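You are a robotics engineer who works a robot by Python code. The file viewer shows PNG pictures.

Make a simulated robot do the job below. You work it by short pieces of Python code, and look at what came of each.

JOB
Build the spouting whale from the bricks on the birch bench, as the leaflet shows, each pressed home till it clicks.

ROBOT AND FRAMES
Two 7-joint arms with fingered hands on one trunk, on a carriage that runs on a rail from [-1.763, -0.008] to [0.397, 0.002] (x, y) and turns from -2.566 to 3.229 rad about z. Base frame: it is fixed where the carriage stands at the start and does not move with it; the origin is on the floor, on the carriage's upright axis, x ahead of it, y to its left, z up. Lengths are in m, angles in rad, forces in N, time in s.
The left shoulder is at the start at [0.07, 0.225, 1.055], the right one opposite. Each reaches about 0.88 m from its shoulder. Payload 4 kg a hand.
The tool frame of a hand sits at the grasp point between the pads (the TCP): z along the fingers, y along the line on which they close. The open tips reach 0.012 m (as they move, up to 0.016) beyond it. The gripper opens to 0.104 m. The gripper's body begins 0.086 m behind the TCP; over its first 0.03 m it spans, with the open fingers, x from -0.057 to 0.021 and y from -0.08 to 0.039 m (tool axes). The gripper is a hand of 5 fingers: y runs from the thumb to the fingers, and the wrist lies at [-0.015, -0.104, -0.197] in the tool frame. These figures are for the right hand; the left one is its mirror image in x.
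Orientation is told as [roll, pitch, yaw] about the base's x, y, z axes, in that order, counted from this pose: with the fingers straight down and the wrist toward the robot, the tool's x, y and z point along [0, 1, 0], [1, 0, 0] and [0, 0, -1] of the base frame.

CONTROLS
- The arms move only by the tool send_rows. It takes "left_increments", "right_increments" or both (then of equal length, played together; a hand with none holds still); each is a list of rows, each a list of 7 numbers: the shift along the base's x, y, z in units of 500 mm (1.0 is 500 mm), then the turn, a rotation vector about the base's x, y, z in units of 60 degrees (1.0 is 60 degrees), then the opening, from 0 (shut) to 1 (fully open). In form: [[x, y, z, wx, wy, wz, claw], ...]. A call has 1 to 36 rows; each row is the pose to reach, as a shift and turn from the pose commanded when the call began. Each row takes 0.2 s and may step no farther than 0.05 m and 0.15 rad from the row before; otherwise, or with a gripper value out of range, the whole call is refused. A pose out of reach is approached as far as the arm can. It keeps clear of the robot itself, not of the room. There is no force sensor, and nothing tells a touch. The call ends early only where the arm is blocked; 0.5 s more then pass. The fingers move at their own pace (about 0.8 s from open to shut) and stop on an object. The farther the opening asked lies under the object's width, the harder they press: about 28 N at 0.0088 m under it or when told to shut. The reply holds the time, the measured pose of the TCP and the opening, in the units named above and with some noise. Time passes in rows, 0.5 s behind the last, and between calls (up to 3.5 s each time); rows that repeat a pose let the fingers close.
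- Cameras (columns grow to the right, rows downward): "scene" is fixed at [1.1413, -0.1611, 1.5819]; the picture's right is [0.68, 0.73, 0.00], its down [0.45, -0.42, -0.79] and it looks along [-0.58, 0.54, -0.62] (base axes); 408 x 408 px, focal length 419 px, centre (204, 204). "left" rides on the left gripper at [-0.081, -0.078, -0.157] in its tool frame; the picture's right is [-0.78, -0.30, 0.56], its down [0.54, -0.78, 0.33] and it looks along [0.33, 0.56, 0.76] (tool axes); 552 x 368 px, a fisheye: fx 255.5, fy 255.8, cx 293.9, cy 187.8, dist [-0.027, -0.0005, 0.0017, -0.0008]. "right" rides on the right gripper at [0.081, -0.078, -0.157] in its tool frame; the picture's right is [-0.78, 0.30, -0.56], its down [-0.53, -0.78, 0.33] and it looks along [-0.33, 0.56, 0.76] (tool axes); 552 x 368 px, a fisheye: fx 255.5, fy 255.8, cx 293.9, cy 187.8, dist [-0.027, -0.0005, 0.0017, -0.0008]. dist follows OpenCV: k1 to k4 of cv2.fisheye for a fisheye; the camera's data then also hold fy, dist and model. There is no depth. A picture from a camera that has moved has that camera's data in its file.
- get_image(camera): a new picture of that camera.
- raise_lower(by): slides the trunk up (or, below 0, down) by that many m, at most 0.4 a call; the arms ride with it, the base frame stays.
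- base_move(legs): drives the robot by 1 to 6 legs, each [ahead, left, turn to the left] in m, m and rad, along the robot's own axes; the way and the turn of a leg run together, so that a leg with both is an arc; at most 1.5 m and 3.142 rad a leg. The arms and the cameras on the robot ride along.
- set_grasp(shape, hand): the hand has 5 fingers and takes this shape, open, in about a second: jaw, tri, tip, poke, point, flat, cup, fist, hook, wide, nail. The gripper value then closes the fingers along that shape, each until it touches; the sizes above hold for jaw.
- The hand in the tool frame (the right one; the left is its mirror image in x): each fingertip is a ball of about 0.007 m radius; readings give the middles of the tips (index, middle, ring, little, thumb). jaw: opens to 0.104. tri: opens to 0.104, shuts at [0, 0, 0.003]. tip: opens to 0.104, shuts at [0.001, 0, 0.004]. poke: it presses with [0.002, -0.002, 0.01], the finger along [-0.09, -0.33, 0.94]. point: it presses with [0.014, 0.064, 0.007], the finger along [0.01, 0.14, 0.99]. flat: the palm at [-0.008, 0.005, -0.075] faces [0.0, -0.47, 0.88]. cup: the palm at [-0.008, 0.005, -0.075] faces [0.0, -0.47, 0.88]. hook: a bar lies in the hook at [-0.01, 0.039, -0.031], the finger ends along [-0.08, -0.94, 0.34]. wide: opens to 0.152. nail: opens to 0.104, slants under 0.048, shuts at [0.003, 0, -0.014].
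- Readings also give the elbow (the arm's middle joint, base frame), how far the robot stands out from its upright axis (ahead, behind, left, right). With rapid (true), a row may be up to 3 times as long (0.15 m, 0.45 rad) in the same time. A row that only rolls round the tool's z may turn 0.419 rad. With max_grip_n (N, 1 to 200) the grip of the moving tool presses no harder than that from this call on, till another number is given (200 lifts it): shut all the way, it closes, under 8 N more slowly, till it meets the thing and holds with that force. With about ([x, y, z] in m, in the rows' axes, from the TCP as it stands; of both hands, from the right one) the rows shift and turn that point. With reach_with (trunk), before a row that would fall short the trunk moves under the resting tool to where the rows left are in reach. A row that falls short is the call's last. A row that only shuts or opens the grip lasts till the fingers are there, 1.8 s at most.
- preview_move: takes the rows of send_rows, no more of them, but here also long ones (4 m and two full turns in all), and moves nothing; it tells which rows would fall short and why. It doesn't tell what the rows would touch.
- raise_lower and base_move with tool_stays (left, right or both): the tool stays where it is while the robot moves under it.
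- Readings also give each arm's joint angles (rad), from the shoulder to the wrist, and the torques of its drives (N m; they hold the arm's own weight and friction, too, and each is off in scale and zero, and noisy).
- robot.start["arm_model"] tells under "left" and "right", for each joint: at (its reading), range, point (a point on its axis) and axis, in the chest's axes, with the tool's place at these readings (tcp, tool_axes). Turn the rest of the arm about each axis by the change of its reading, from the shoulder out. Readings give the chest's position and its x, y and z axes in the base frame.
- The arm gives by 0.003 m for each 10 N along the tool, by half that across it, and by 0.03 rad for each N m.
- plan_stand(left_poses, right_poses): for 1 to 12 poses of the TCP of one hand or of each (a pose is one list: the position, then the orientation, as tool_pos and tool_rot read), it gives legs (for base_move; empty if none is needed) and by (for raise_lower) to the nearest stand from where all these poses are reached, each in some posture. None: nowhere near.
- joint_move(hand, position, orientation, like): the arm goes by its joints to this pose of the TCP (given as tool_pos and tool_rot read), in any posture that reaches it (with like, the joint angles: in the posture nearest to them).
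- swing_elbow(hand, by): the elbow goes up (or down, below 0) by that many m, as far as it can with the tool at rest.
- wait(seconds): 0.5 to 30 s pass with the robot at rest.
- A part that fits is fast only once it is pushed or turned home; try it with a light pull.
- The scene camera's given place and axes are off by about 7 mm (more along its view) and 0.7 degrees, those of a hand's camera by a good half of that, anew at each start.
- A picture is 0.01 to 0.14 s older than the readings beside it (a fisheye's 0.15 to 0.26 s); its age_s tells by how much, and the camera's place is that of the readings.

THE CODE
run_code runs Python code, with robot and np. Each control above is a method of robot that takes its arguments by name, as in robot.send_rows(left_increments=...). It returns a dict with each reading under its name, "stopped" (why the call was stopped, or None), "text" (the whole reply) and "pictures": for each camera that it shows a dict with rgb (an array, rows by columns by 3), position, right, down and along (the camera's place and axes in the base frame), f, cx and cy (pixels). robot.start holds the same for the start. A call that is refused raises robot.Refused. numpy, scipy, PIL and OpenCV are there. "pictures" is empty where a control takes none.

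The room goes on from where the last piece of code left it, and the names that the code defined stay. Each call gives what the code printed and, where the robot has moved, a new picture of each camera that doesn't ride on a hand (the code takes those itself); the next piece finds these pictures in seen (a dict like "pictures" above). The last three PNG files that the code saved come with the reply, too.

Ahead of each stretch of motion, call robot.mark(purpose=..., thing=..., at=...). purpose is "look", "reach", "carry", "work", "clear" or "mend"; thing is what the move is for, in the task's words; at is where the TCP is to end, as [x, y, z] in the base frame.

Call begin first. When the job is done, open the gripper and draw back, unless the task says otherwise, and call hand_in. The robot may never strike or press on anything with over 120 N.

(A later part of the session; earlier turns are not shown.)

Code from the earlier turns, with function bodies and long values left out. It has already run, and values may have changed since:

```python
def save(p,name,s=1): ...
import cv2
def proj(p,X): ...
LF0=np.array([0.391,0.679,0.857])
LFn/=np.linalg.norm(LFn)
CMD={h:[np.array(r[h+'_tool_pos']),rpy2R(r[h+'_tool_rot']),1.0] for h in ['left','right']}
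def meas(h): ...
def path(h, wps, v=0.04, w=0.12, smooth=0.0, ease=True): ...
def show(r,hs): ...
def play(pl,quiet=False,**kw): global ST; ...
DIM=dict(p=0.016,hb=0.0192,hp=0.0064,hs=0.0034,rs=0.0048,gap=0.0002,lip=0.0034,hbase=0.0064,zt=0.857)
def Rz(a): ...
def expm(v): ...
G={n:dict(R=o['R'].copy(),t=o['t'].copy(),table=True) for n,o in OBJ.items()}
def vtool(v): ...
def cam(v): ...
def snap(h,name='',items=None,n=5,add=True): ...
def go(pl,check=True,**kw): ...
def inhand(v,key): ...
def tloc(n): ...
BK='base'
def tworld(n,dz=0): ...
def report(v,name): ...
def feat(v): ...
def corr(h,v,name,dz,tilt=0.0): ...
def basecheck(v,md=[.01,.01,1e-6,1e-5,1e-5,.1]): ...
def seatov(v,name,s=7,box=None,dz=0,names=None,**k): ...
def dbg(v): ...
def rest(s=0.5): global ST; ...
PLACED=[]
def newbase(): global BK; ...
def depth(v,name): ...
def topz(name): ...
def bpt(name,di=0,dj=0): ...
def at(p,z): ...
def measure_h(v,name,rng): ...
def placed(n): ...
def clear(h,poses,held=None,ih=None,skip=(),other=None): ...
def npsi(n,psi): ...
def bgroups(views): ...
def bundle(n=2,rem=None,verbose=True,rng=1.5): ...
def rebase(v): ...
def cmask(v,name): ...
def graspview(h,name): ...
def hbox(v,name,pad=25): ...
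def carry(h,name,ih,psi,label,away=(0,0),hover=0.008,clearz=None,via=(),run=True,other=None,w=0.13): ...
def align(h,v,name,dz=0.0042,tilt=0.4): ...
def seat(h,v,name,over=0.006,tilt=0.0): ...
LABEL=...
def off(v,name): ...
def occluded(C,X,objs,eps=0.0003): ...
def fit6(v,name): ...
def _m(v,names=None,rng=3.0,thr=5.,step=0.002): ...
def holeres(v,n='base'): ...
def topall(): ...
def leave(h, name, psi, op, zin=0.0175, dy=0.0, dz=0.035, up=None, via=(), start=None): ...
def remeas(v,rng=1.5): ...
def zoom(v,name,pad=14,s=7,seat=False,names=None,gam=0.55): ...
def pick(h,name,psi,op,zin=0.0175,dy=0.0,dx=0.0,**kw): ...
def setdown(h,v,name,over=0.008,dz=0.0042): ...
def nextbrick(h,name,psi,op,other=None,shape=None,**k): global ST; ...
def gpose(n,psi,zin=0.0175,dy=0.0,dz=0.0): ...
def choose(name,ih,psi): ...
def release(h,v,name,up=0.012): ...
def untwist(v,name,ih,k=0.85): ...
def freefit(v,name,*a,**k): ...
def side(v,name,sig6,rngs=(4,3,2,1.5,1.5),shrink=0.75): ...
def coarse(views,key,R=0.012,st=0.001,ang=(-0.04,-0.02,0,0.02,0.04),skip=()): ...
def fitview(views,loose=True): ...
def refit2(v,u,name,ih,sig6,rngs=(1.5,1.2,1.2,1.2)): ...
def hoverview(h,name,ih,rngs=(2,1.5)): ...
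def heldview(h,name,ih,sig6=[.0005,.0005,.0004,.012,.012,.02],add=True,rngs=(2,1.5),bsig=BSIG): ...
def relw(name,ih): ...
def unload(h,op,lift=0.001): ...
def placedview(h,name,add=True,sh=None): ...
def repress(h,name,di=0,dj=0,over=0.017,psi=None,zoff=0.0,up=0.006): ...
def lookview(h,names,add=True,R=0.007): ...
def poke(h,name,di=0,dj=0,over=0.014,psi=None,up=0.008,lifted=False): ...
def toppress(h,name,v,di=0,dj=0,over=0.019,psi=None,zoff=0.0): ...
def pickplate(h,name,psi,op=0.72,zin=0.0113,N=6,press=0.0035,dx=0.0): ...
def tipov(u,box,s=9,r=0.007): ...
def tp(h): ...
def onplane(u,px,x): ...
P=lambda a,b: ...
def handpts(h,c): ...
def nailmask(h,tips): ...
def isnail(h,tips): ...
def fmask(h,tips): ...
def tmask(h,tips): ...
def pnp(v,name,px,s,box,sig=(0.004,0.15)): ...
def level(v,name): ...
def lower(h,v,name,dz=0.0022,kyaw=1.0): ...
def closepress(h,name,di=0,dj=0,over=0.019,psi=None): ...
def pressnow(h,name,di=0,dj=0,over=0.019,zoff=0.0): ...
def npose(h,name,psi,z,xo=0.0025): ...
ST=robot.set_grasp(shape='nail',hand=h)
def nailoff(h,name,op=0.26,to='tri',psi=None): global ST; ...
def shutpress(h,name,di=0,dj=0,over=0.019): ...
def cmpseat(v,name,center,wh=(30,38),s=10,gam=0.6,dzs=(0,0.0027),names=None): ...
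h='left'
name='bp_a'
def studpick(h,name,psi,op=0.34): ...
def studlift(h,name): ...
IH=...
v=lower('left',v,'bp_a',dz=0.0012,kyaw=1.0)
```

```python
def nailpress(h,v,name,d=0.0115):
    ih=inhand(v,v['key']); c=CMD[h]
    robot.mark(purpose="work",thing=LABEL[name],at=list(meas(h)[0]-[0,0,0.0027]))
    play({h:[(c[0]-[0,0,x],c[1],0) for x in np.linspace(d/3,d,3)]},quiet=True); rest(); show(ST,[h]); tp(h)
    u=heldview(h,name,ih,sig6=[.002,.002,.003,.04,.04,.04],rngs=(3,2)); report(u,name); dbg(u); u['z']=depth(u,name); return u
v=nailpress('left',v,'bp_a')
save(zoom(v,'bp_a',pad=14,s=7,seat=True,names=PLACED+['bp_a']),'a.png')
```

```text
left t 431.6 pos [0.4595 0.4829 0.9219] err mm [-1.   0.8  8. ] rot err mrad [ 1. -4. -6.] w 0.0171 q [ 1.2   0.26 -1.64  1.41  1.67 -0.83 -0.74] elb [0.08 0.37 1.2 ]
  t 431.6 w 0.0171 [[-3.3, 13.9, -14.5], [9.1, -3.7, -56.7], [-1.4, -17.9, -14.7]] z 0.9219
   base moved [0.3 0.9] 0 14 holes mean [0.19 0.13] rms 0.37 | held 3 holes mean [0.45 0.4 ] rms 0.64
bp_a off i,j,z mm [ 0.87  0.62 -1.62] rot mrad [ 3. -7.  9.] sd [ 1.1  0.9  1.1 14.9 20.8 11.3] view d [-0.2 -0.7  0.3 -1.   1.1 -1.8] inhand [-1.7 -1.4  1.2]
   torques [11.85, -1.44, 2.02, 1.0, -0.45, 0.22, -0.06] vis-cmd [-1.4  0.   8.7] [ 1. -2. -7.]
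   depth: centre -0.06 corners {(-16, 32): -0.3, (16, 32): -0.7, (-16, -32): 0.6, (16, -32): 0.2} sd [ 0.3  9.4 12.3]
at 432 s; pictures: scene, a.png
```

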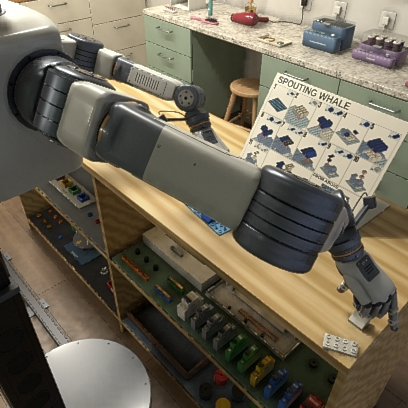

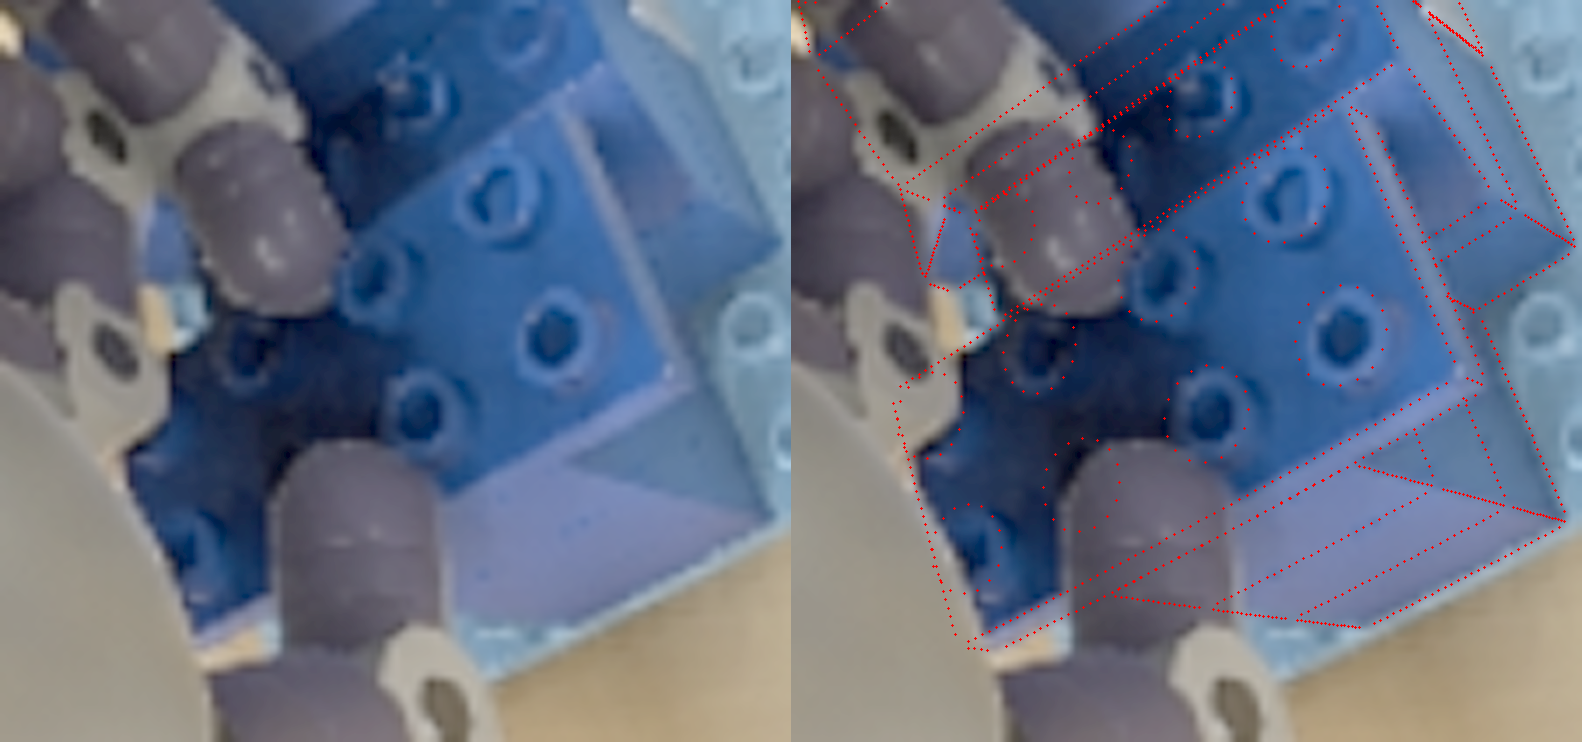

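```python
def nailrelease(h,name,op=0.28):
    st=unload(h,op,lift=0.0005); p=st[-1]; placed(name)
    return st+[p,(p[0]+[0,0,0.008],p[1],op)]
st=nailrelease('left','bp_a')
robot.mark(purpose="clear",thing=LABEL['bp_a'],at=list(st[-1][0]))
vl=nextbrick('left','w22b',0.5,0.42,start=st,shape='tri')
if vl: save(vl['pic']['rgb'],'b.png'); save(zoom(vl,'base',pad=14,s=4,names=PLACED+['base']),'c.png')
```

```text
left 11 rows, clearance mm: [('bp_a', np.float64(7.3), 0), ('s24c', np.float64(13.6), 0), ('b22c', np.float64(13.6), 0), ('s24a', np.float64(32.1), 0)] other 314
[[-0.0086, 0.0553, 0.0035], [0.009, 0.0561, 0.0039], [0.0246, -0.0072, -0.0557], [0.0358, -0.0079, -0.0619], [-0.0015, -0.0575, 0.0018]]
left t 436.8 pos [0.4711 0.5885 0.9118] err mm [-1.1 -1.1  0.2] rot err mrad [-3.  3. -3.] w 0.0949 q [ 1.24  0.15 -1.7   1.17  1.36 -0.64 -0.04] elb [0.12 0.38 1.21]
view d [-0.1  0.2 -0.4 -0.2  1.4 -0. ] base moved [ 0.7 -0.7] 4 14 holes mean [-0.04  0.3 ] rms 0.35 {'w22b': ([0.0, -0.2], -2)}
at 437 s; pictures: scene, b.png, c.png
```

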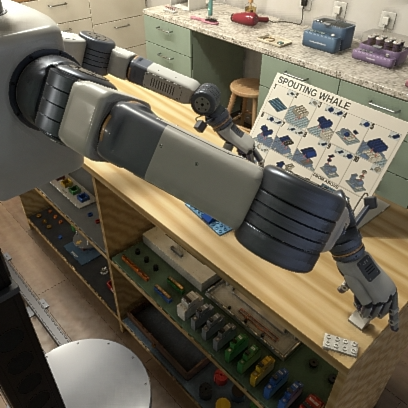

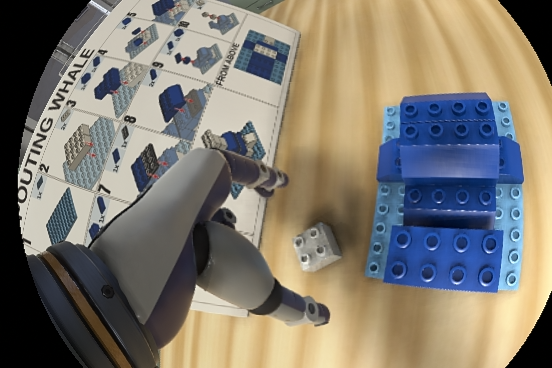

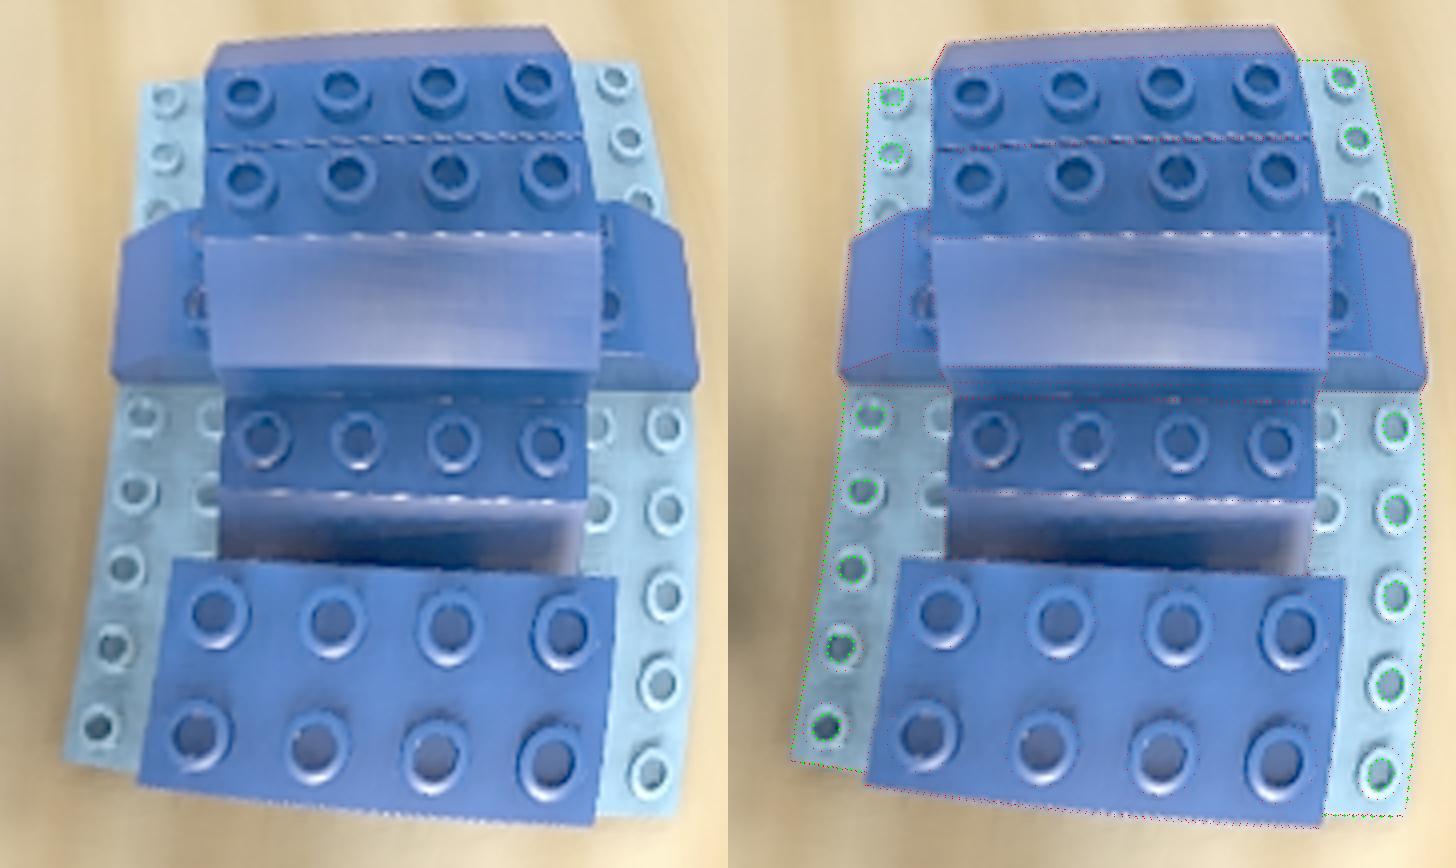

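```python
print(LF0,LFn)
ex=np.cross([0,0,1],LFn); ex/=np.linalg.norm(ex); ex*=np.sign(ex[0]); ey=np.cross(LFn,ex); ey*=np.sign(ey[2])
def rect(u,x0,x1,y0,y1,res=0.00025):
    xs=np.arange(x0,x1,res); ys=np.arange(y1,y0,-res); X=LF0+xs[None,:,None]*ex+ys[:,None,None]*ey
    uv=proj(cam(u),X).astype(np.float32); return cv2.remap(np.clip(u['pic']['rgb'],0,255).astype(np.uint8),uv[...,0],uv[...,1],cv2.INTER_CUBIC)
o=np.array([0.39,0.67,DIM['zt']])-LF0; a0,b0=o@ex,o@ey; print(a0,b0)
save(rect(vl,a0-0.01,a0+0.45,b0-0.01,b0+0.32,0.0004),'a.png')
import glob,os; print(sorted(glob.glob('*.png')))
```

```text
[0.391 0.679 0.857] [-0.0401 -0.8504  0.5246]
-0.0005748325547785306 -0.00297316731668353
['a.png', 'b.png', 'c.png', 'k.png', 'l.png', 'leaf.png', 'left.png', 'r.png', 'right.png', 'scene.png', 'top.png']
at 437 s; pictures: a.png
```

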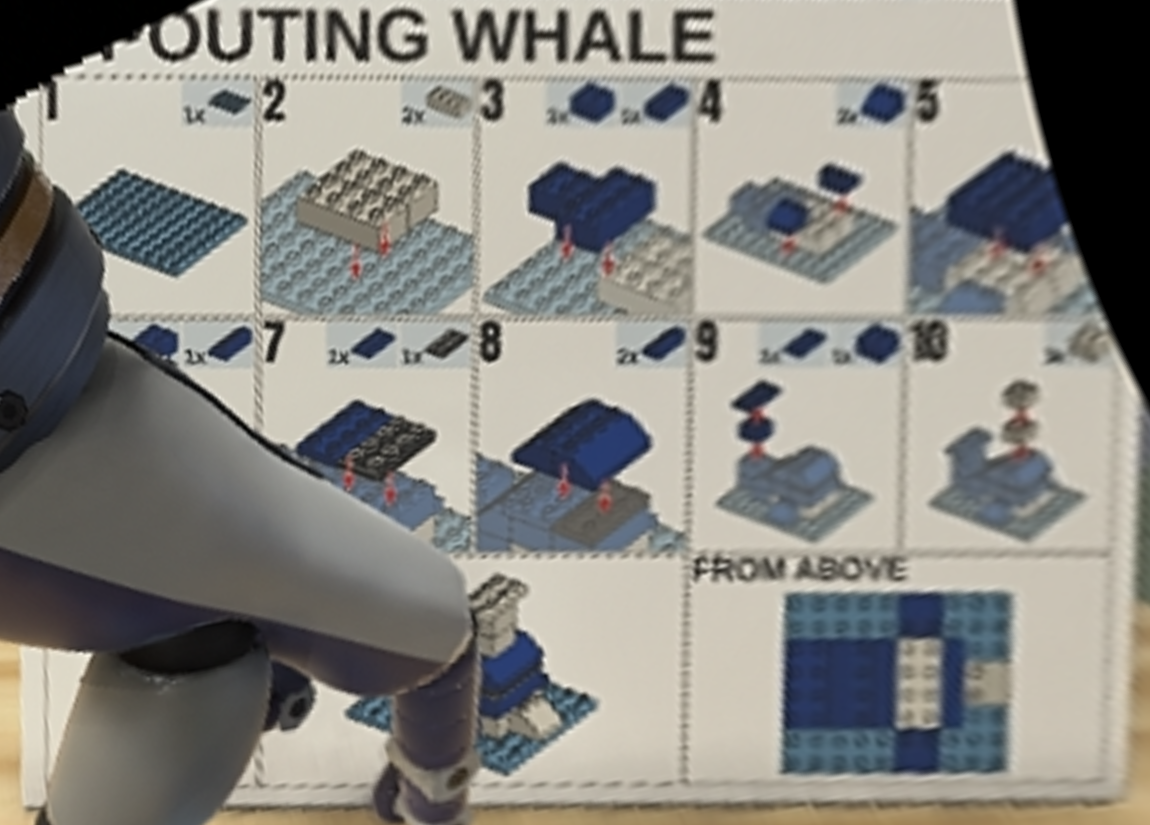

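```python
h='left'; name='w22b'
c=CMD[h]; p,R=gpose(name,npsi(name,0.5))
play({h:[(at((c[0]+p)/2,c[0][2]-0.003),R,0.72),(at(p,c[0][2]-0.007),R,0.46),(at(p,c[0][2]-0.012),R,0.46)]},quiet=True,max_grip_n=200); tp(h)
v,IH=pick(h,name,0.5,0.46,zin=0.0175)
if v:
    save(zoom(v,name,gam=0.9),'a.png'); t=np.array(ST['left_fingertips'])
    if max(abs(t[0][1]),abs(t[1][1]))<0.026:
        v=carry(h,name,IH,-0.12,LABEL[name],clearz=0.092,via=[((0.482,0.572,DIM['zt']+0.092+0.0175),0.4)])
        if v: save(zoom(v,name,pad=30,s=6,names=PLACED+[name,'base'],gam=0.8),'b.png')
```

```text
t 438.1 w 0.0539 [[-9.4, 32.8, 4.5], [9.3, 31.3, 4.1], [-0.1, -35.5, 3.7]] z 0.8997
left 5 rows, clearance mm: [('table', np.float64(5.5), 3), ('w22b', np.float64(6.8), 2), ('base', np.float64(22.4), 4), ('bp_a', np.float64(44.6), 4)] other 347
left t 440.8 pos [0.4736 0.5888 0.876 ] err mm [ 1.3 -0.6 -0.6] rot err mrad [-4.  5. -1.] w 0.0242 q [ 1.19  0.11 -1.72  1.09  1.38 -0.59 -0.1 ] elb [0.13 0.38 1.19]
w22b moved [ 0.9  0.3 -0. ] [  1.   1. -17.] inhand [ 1.2 -0.3 17.6] view d [-0.1  0.1  0.9  0.5  0.8  0. ] tips [[-8.0, 19.0, 3.0], [8.0, 21.0, 4.0], [-0.0, -20.0, 3.0]]
left 11 rows, clearance mm: [('s24c', np.float64(3.6), 9), ('s24b', np.float64(3.6), 9), ('table', np.float64(8.7), 0), ('bp_b', np.float64(22.8), 9)] other 242
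left t 443.8 pos [0.5361 0.4682 0.9548] err mm [-1.2  0.5 -0.3] rot err mrad [-0. -8.  7.] w 0.023 q [ 1.27  0.09 -1.67  1.38  1.62 -0.8  -0.53] elb [0.14 0.39 1.22]
   base moved [-0.7  1. ] 1 13 holes mean [0.31 0.17] rms 0.43 | held no holes
w22b off i,j,z mm [-0.4  -0.75  6.96] rot mrad [ 1. -5. 10.] sd [ 0.7  0.7  0.4 12.4 14.  15. ] view d [-0.1 -0.7 -0.3  0.1  1.3 -0.3] inhand [ 1.5 -0.2 17.7]
   torques [18.64, -1.97, 7.89, 2.51, 0.27, 0.6, 0.09] vis-cmd [-1.3  0.  -1. ] [ 0. -7.  5.]
at 444 s; pictures: scene, a.png, b.png
```

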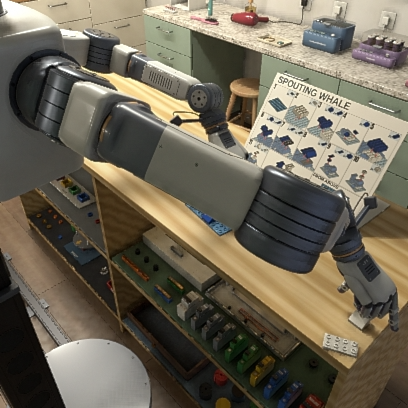

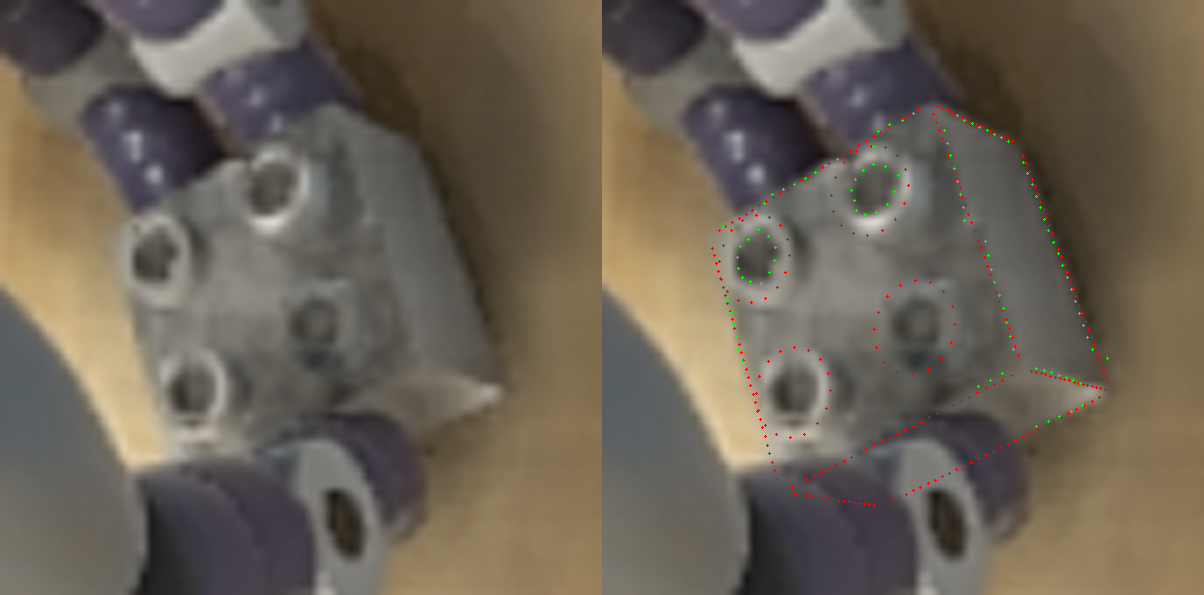

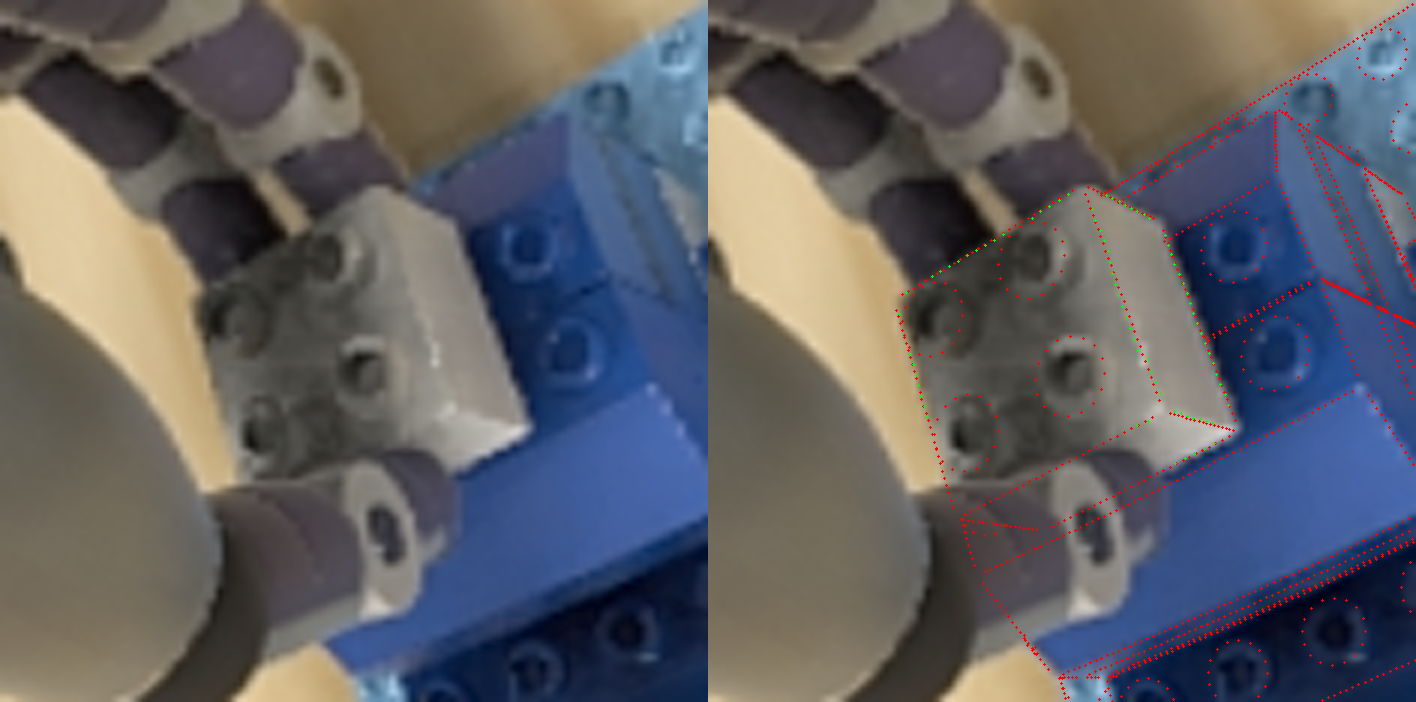

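```python
v=align(h,v,name,0.0042)
v,ok=setdown(h,v,name,over=0.0105)
print(ok)
save(zoom(v,name,pad=30,s=6,seat=True,names=PLACED+[name,'base'],gam=0.8),'a.png')
```

```text
base moved [-0.   0.5] -1 15 holes mean [0.28 0.13] rms 0.40 | held no holes
w22b off i,j,z mm [0.33 0.72 4.19] rot mrad [ 5. -4.  4.] sd [ 0.7  0.7  0.4 13.  14.1 14.5] view d [-0.4 -0.1 -0.1  0.5  1.4 -0.1] inhand [ 1.6 -0.2 17.8]
   torques [18.65, -1.9, 7.77, 2.51, 0.27, 0.58, 0.08] vis-cmd [0.3 1.1 0.1] [ 0. -2. -0.]
left t 446.7 pos [0.5382 0.4695 0.9491] err mm [ 1.8  0.6 12.3] rot err mrad [ 0. -5. -2.] w 0.0237 q [ 1.25  0.08 -1.66  1.34  1.64 -0.82 -0.58] elb [0.14 0.39 1.21]
   base moved [ 0.7 -0.2] 0 15 holes mean [0.25 0.18] rms 0.39 | held no holes
w22b off i,j,z mm [-0.01  1.09  2.42] rot mrad [ 16. -11.  -9.] sd [ 0.8  0.7  0.9 20.5 24.5 13.5] view d [ 0.1 -0.6 -0.1 -0.   1.3 -0.4] inhand [ 2.  -0.6 17. ]
   torques [10.11, -1.18, -0.58, 0.95, -0.5, -0.84, -0.07] vis-cmd [ 1.1  0.4 12.1] [ 1. -4. -2.]
   depth: centre 3.65 corners {(-16, -16): 3.7, (-16, 16): 2.7, (16, -16): 4.6, (16, 16): 3.6} sd [ 0.4 19.6 23.7]
True
at 447 s; pictures: scene, a.png
```

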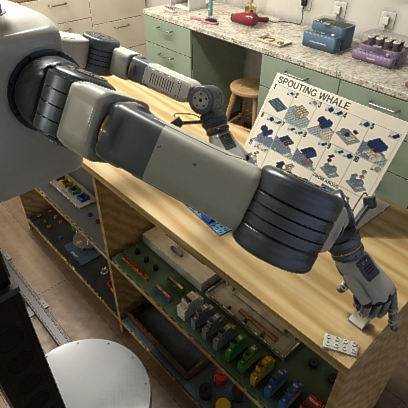

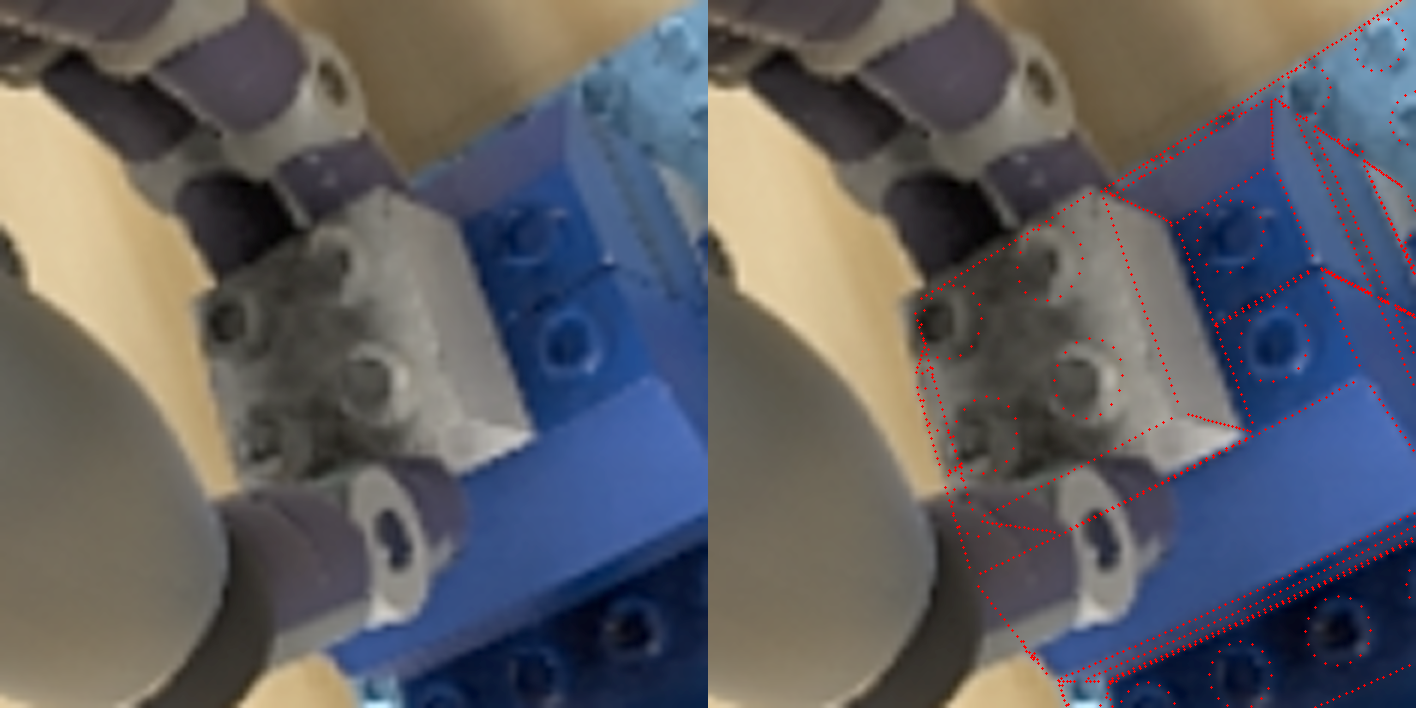

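```python
def reseat(h,v,name,d,over=0.0105):
    ih=inhand(v,v['key']); c=CMD[h]; z=meas(h)[0][2]; D=G[BK]['R']@np.array([*d,0]); zt_=tworld(name)[1][2]+abs((vtool(v)[1]@ih[0])[2])
    robot.mark(purpose="work",thing=LABEL[name],at=list(at(c[0]+D,zt_)))
    pl=[(at(c[0],(z+c[0][2])/2),c[1],0),(at(c[0]+D/2,z+0.0005),c[1],0),(at(c[0]+D,z+0.001),c[1],0),(at(c[0]+D,z),c[1],0)]
    pl+=[(at(c[0]+D,zt_-x),c[1],0) for x in np.linspace(0.001,over,4)]
    play({h:pl},quiet=True); rest(); show(ST,[h])
    u=heldview(h,name,ih,sig6=[.001,.001,.002,.03,.03,.03]); report(u,name); dbg(u); u['z']=depth(u,name); return u
v=reseat(h,v,name,(-0.0005,-0.0016))
save(zoom(v,name,pad=30,s=6,seat=True,names=PLACED+[name,'base'],gam=0.8),'a.png')
```

```text
left t 449.1 pos [0.5368 0.4675 0.9484] err mm [ 1.1  0.2 12.3] rot err mrad [ 0. -5. -2.] w 0.0242 q [ 1.25  0.08 -1.66  1.35  1.62 -0.82 -0.58] elb [0.14 0.38 1.21]
   base moved [-0.6  0. ] -1 13 holes mean [0.37 0.21] rms 0.47 | held 1 holes mean [-0.06 -0.04] rms 0.07
w22b off i,j,z mm [-0.83 -0.68  1.91] rot mrad [ 19.  -6. -19.] sd [ 0.8  0.7  0.9 20.  22.7 13.2] view d [ 0.1 -0.6 -0.2 -0.8  0.9 -1.1] inhand [ 2.3 -0.8 17.2]
   torques [8.56, -1.21, -1.45, -0.11, -0.79, -0.64, -0.16] vis-cmd [ 0.4  0.  12.5] [-0. -4. -3.]
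   depth: centre 0.20 corners {(-16, -16): 0.1, (-16, 16): 0.5, (16, -16): -0.1, (16, 16): 0.3} sd [ 0.4 19.3 20.9]
at 449 s; pictures: scene, a.png
```

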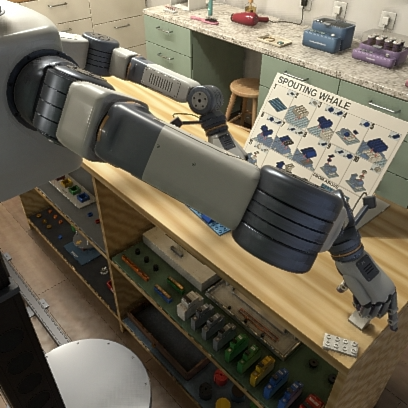

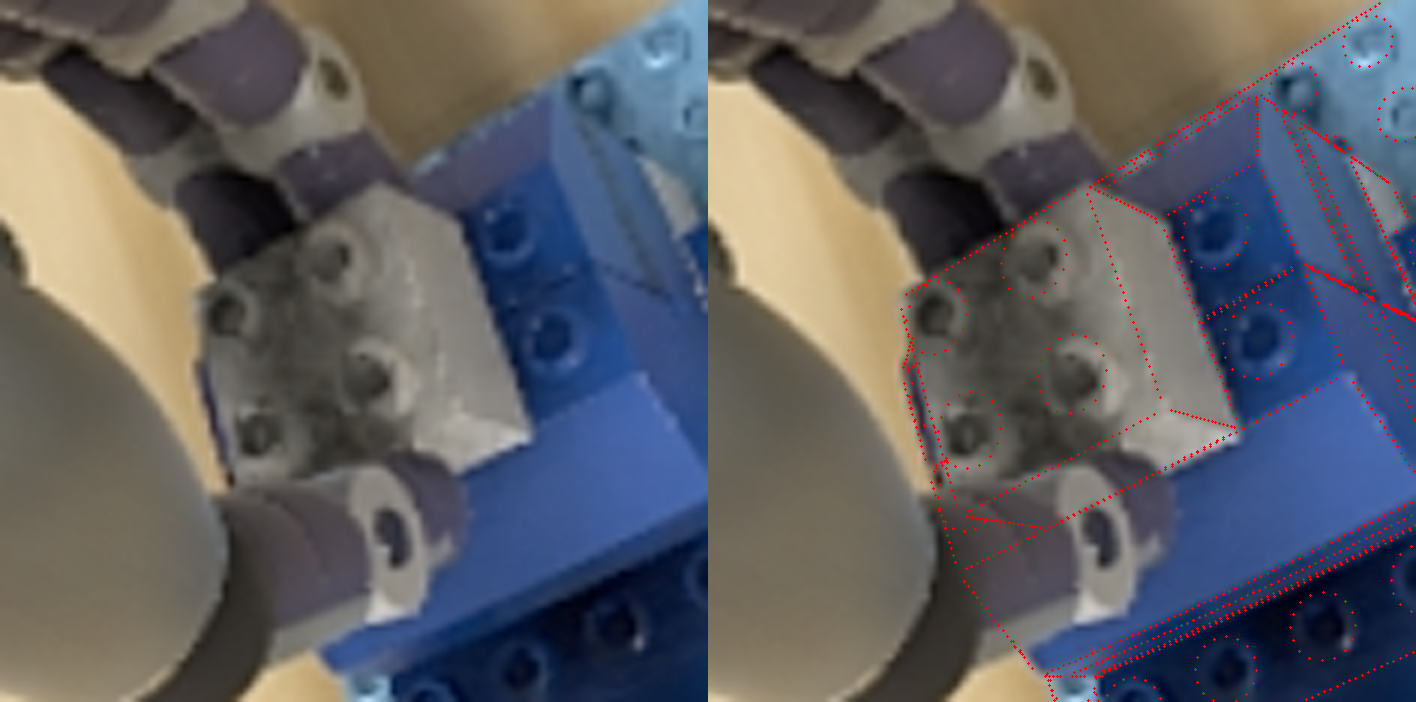

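```python
a=cmpseat(v,name,bpt(name,0,0)+[0,0,0.010],wh=(34,34),s=9,gam=0.9)
save(a,'a.png'); save(zoom(v,name,pad=10,s=10,gam=0.9),'b.png')
r=robot.get_image(camera='scene'); a=r['pictures']['scene']['rgb']; save(cv2.resize(a[150:250,170:290],None,fx=8,fy=8,interpolation=cv2.INTER_CUBIC),'c.png')
```

```text
at 449 s; pictures: a.png, b.png, c.png
```

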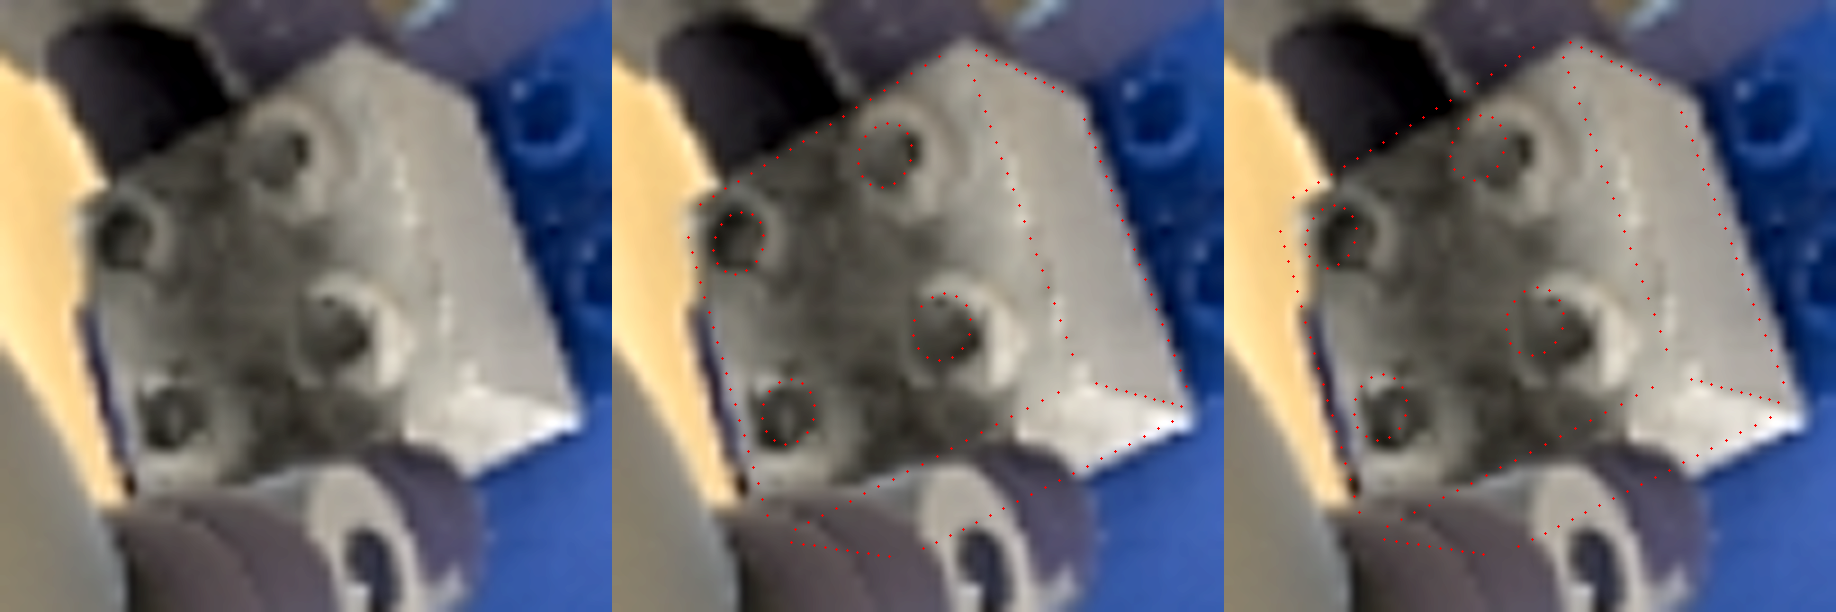

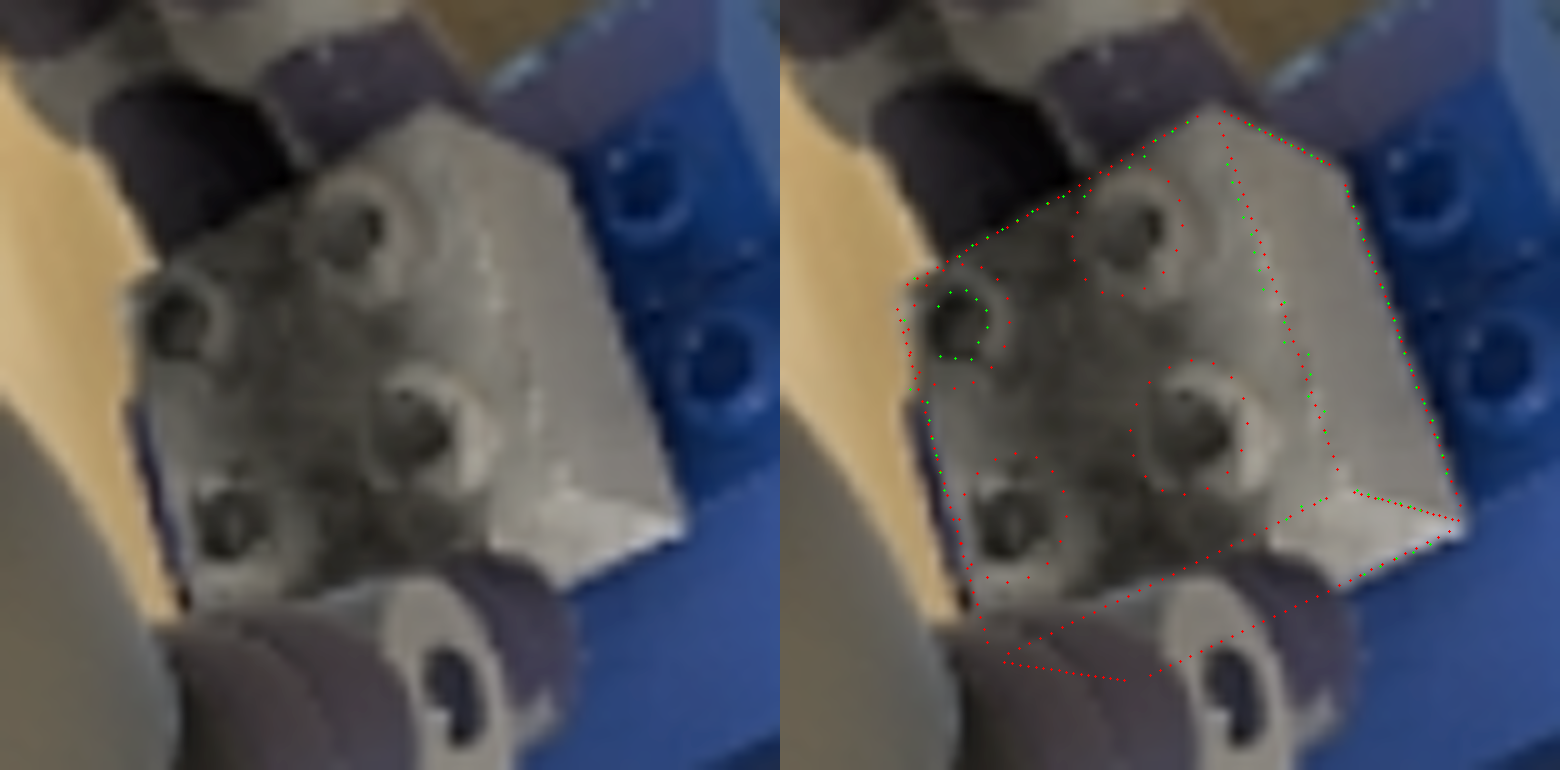

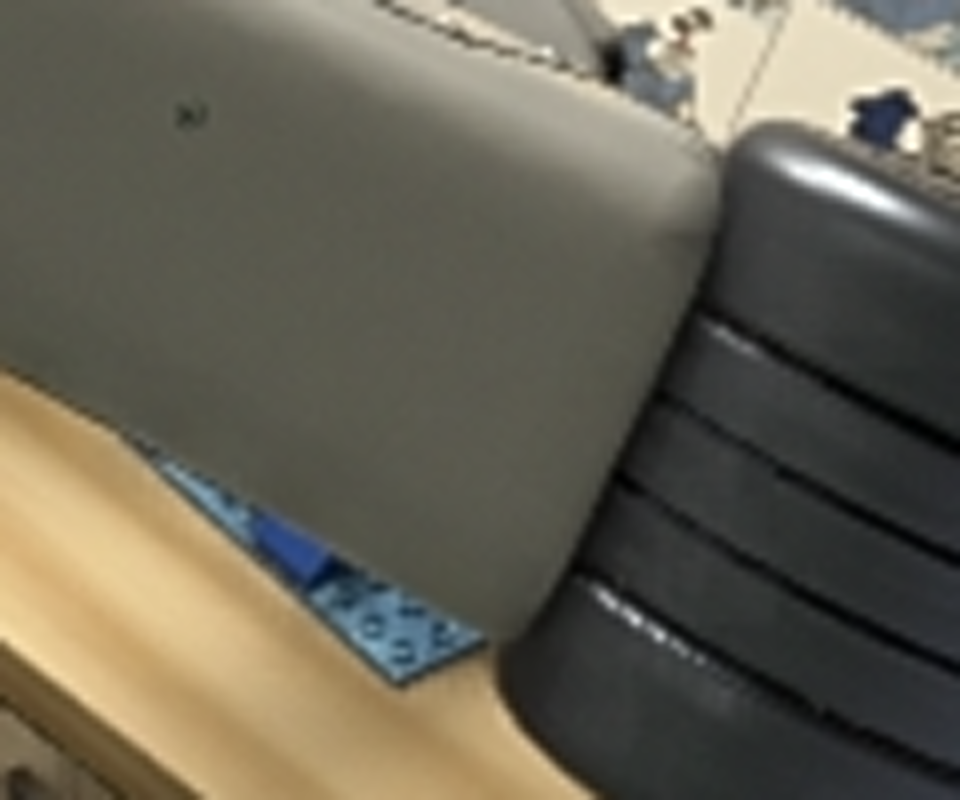

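```python
ih=inhand(v,v['key']); c=CMD[h]; z=meas(h)[0][2]; D=G[BK]['R']@np.array([0.0012,0.0007,0]); R=Rz(0.015)@c[1]
robot.mark(purpose="mend",thing=LABEL[name],at=list(at(c[0]+D,z)))
play({h:[(at(c[0],(z+c[0][2])/2),c[1],0),(at(c[0],z+0.001),c[1],0),(at(c[0]+D,z+0.0035),R,0),(at(c[0]+D,z+0.0035),R,0)]},quiet=True); rest(); show(ST,[h])
v=heldview(h,name,ih,sig6=[.001,.001,.001,.03,.03,.05]); report(v,name); dbg(v); rebase(v)
save(zoom(v,name,pad=20,s=8,gam=0.9,names=PLACED+[name]),'a.png')
```

```text
left t 450.6 pos [0.5377 0.4684 0.9532] err mm [0.8 0.5 1.3] rot err mrad [-5.  3. -3.] w 0.0237 q [ 1.26  0.09 -1.66  1.36  1.61 -0.83 -0.54] elb [0.14 0.39 1.21]
   base moved [ 0.3 -0.1] 0 15 holes mean [0.26 0.15] rms 0.40 | held no holes
w22b off i,j,z mm [-0.35  0.11  5.27] rot mrad [12.  1. -9.] sd [ 0.7  0.7  0.7 20.6 24.7 14.5] view d [-0.6  0.6 -0.3 -0.1  2.  -0.6] inhand [ 1.8 -0.8 17.6]
   torques [18.29, -2.66, 7.86, 2.5, 0.28, 0.59, 0.07] vis-cmd [0.3 0.7 0.5] [-5.  5. -5.]
at 451 s; pictures: scene, a.png
```

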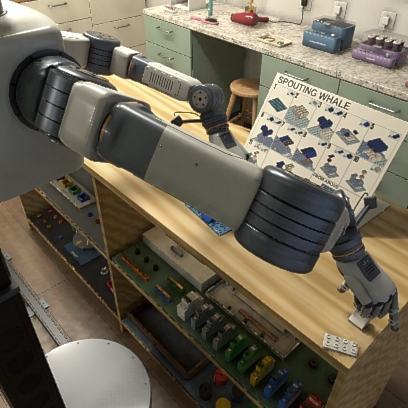

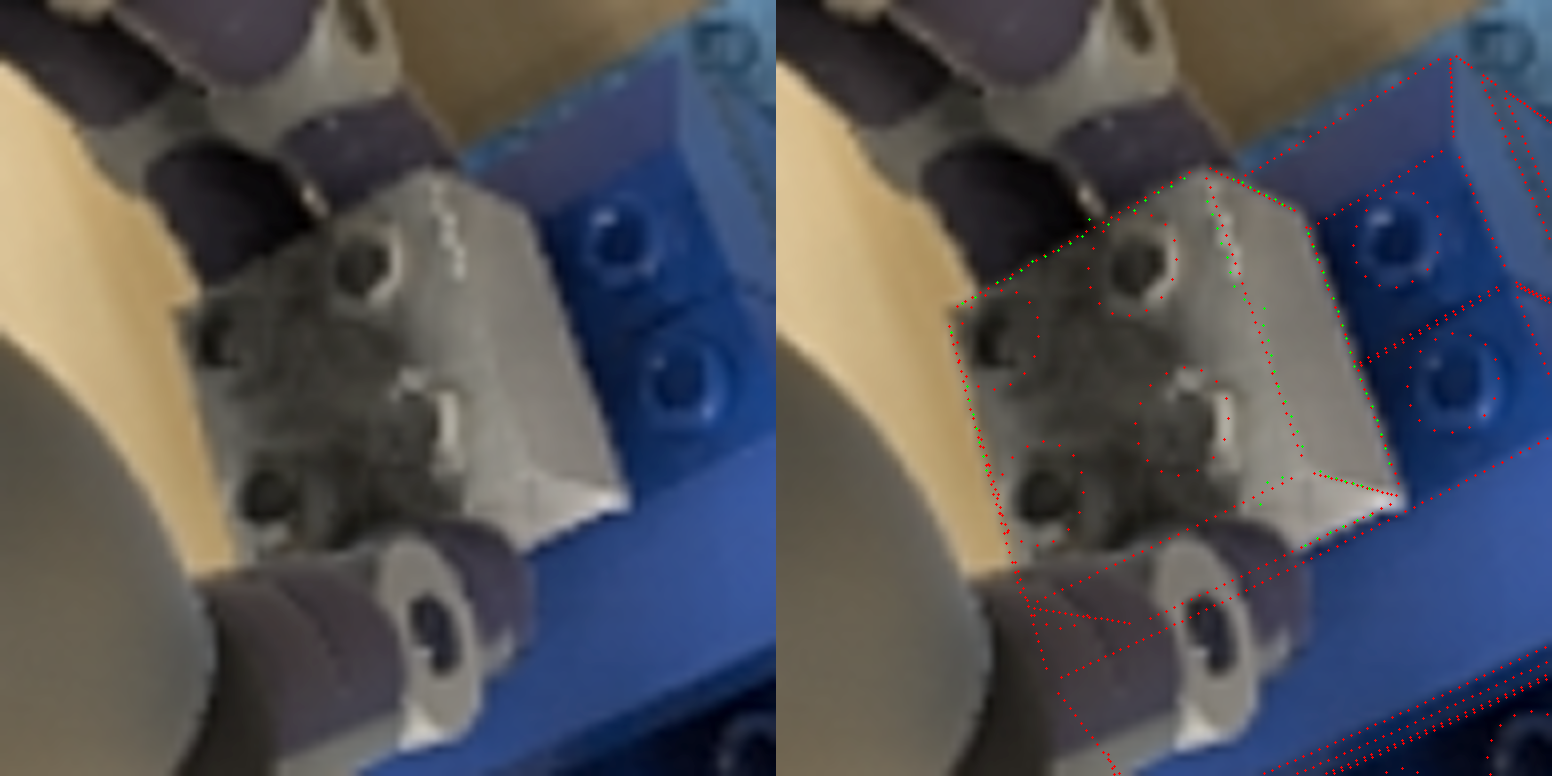

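```python
ih=inhand(v,v['key']); p,R=corr(h,v,name,0.0,0.4); p=p+G[BK]['R']@np.array([0.0002,0.0001,0])
robot.mark(purpose="work",thing=LABEL[name],at=list(p))
play({h:[(p+[0,0,d],R,0) for d in (0.005,0.003,0.0005)]},quiet=True); rest(); show(ST,[h])
v=heldview(h,name,ih,sig6=[.0005,.0005,.0005,.02,.02,.03]); report(v,name); dbg(v)
save(cmpseat(v,name,bpt(name,0,0)+[0,0,0.010],wh=(34,34),s=9,gam=0.9,dzs=(0.0027,0.0044)),'a.png')
```

```text
left t 452.1 pos [0.5368 0.4678 0.949 ] err mm [-1.  -0.8  1.4] rot err mrad [ 4. -2.  2.] w 0.0237 q [ 1.25  0.09 -1.66  1.37  1.6  -0.82 -0.53] elb [0.14 0.39 1.21]
   base moved [-0.7 -0.4] 1 17 holes mean [0.22 0.16] rms 0.36 | held no holes
w22b off i,j,z mm [-0.17 -0.96  2.69] rot mrad [18. -4.  0.] sd [ 0.4  0.4  0.4 16.6 17.9 12.9] view d [-0.1 -0.7  0.3 -0.5 -0.1 -0.7] inhand [ 1.9 -0.8 17.7]
   torques [16.82, -2.49, 6.37, 2.45, 0.17, 0.43, 0.07] vis-cmd [-1.3 -1.6  2.2] [ 5. -3.  1.]
at 452 s; pictures: scene, a.png
```

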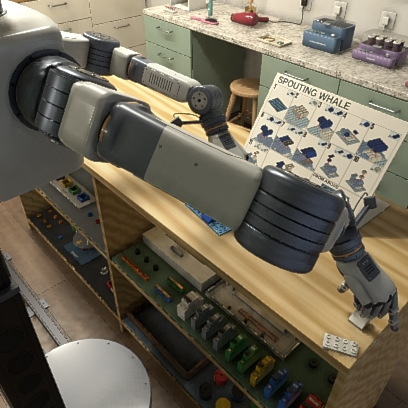

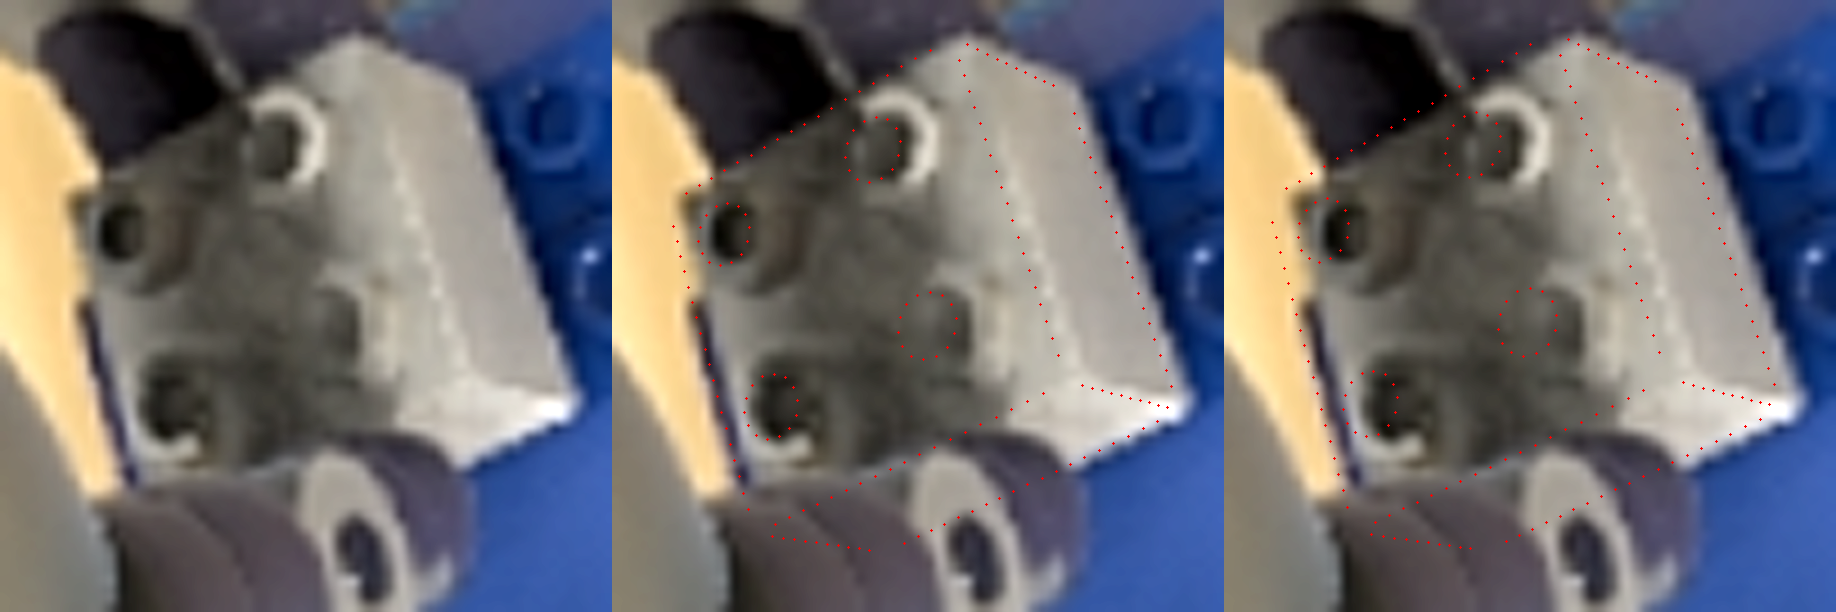

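```python
c=CMD[h]; p=c[0]+G[BK]['R']@np.array([0.0001,0.0011,0.0008]); R=expm([-0.006,0,0])@c[1]
play({h:[(p,R,0)]},quiet=True); rest(); show(ST,[h])
v=heldview(h,name,ih,sig6=[.0005,.0005,.0005,.02,.02,.03]); report(v,name); dbg(v)
save(cmpseat(v,name,bpt(name,0,0)+[0,0,0.010],wh=(34,34),s=9,gam=0.9,dzs=(0.0027,)),'a.png')
```

```text
left t 453.3 pos [0.5377 0.4675 0.9502] err mm [-0.3 -2.2  1.8] rot err mrad [-2. -2.  2.] w 0.0237 q [ 1.25  0.08 -1.65  1.35  1.62 -0.83 -0.54] elb [0.14 0.38 1.21]
   base moved [-0.3 -0.3] 2 17 holes mean [0.22 0.08] rms 0.36 | held no holes
w22b off i,j,z mm [ 0.63 -0.67  2.62] rot mrad [10. -4. -2.] sd [ 0.4  0.4  0.4 16.3 18.  13.1] view d [-0.3 -0.5 -0.3  0.6  0.6  0.3] inhand [ 2.  -0.8 17.7]
   torques [17.28, -2.95, 6.25, 2.07, 0.07, 0.52, 0.05] vis-cmd [-1.  -2.6  1.4] [-1. -4.  2.]
at 453 s; pictures: scene, a.png
```

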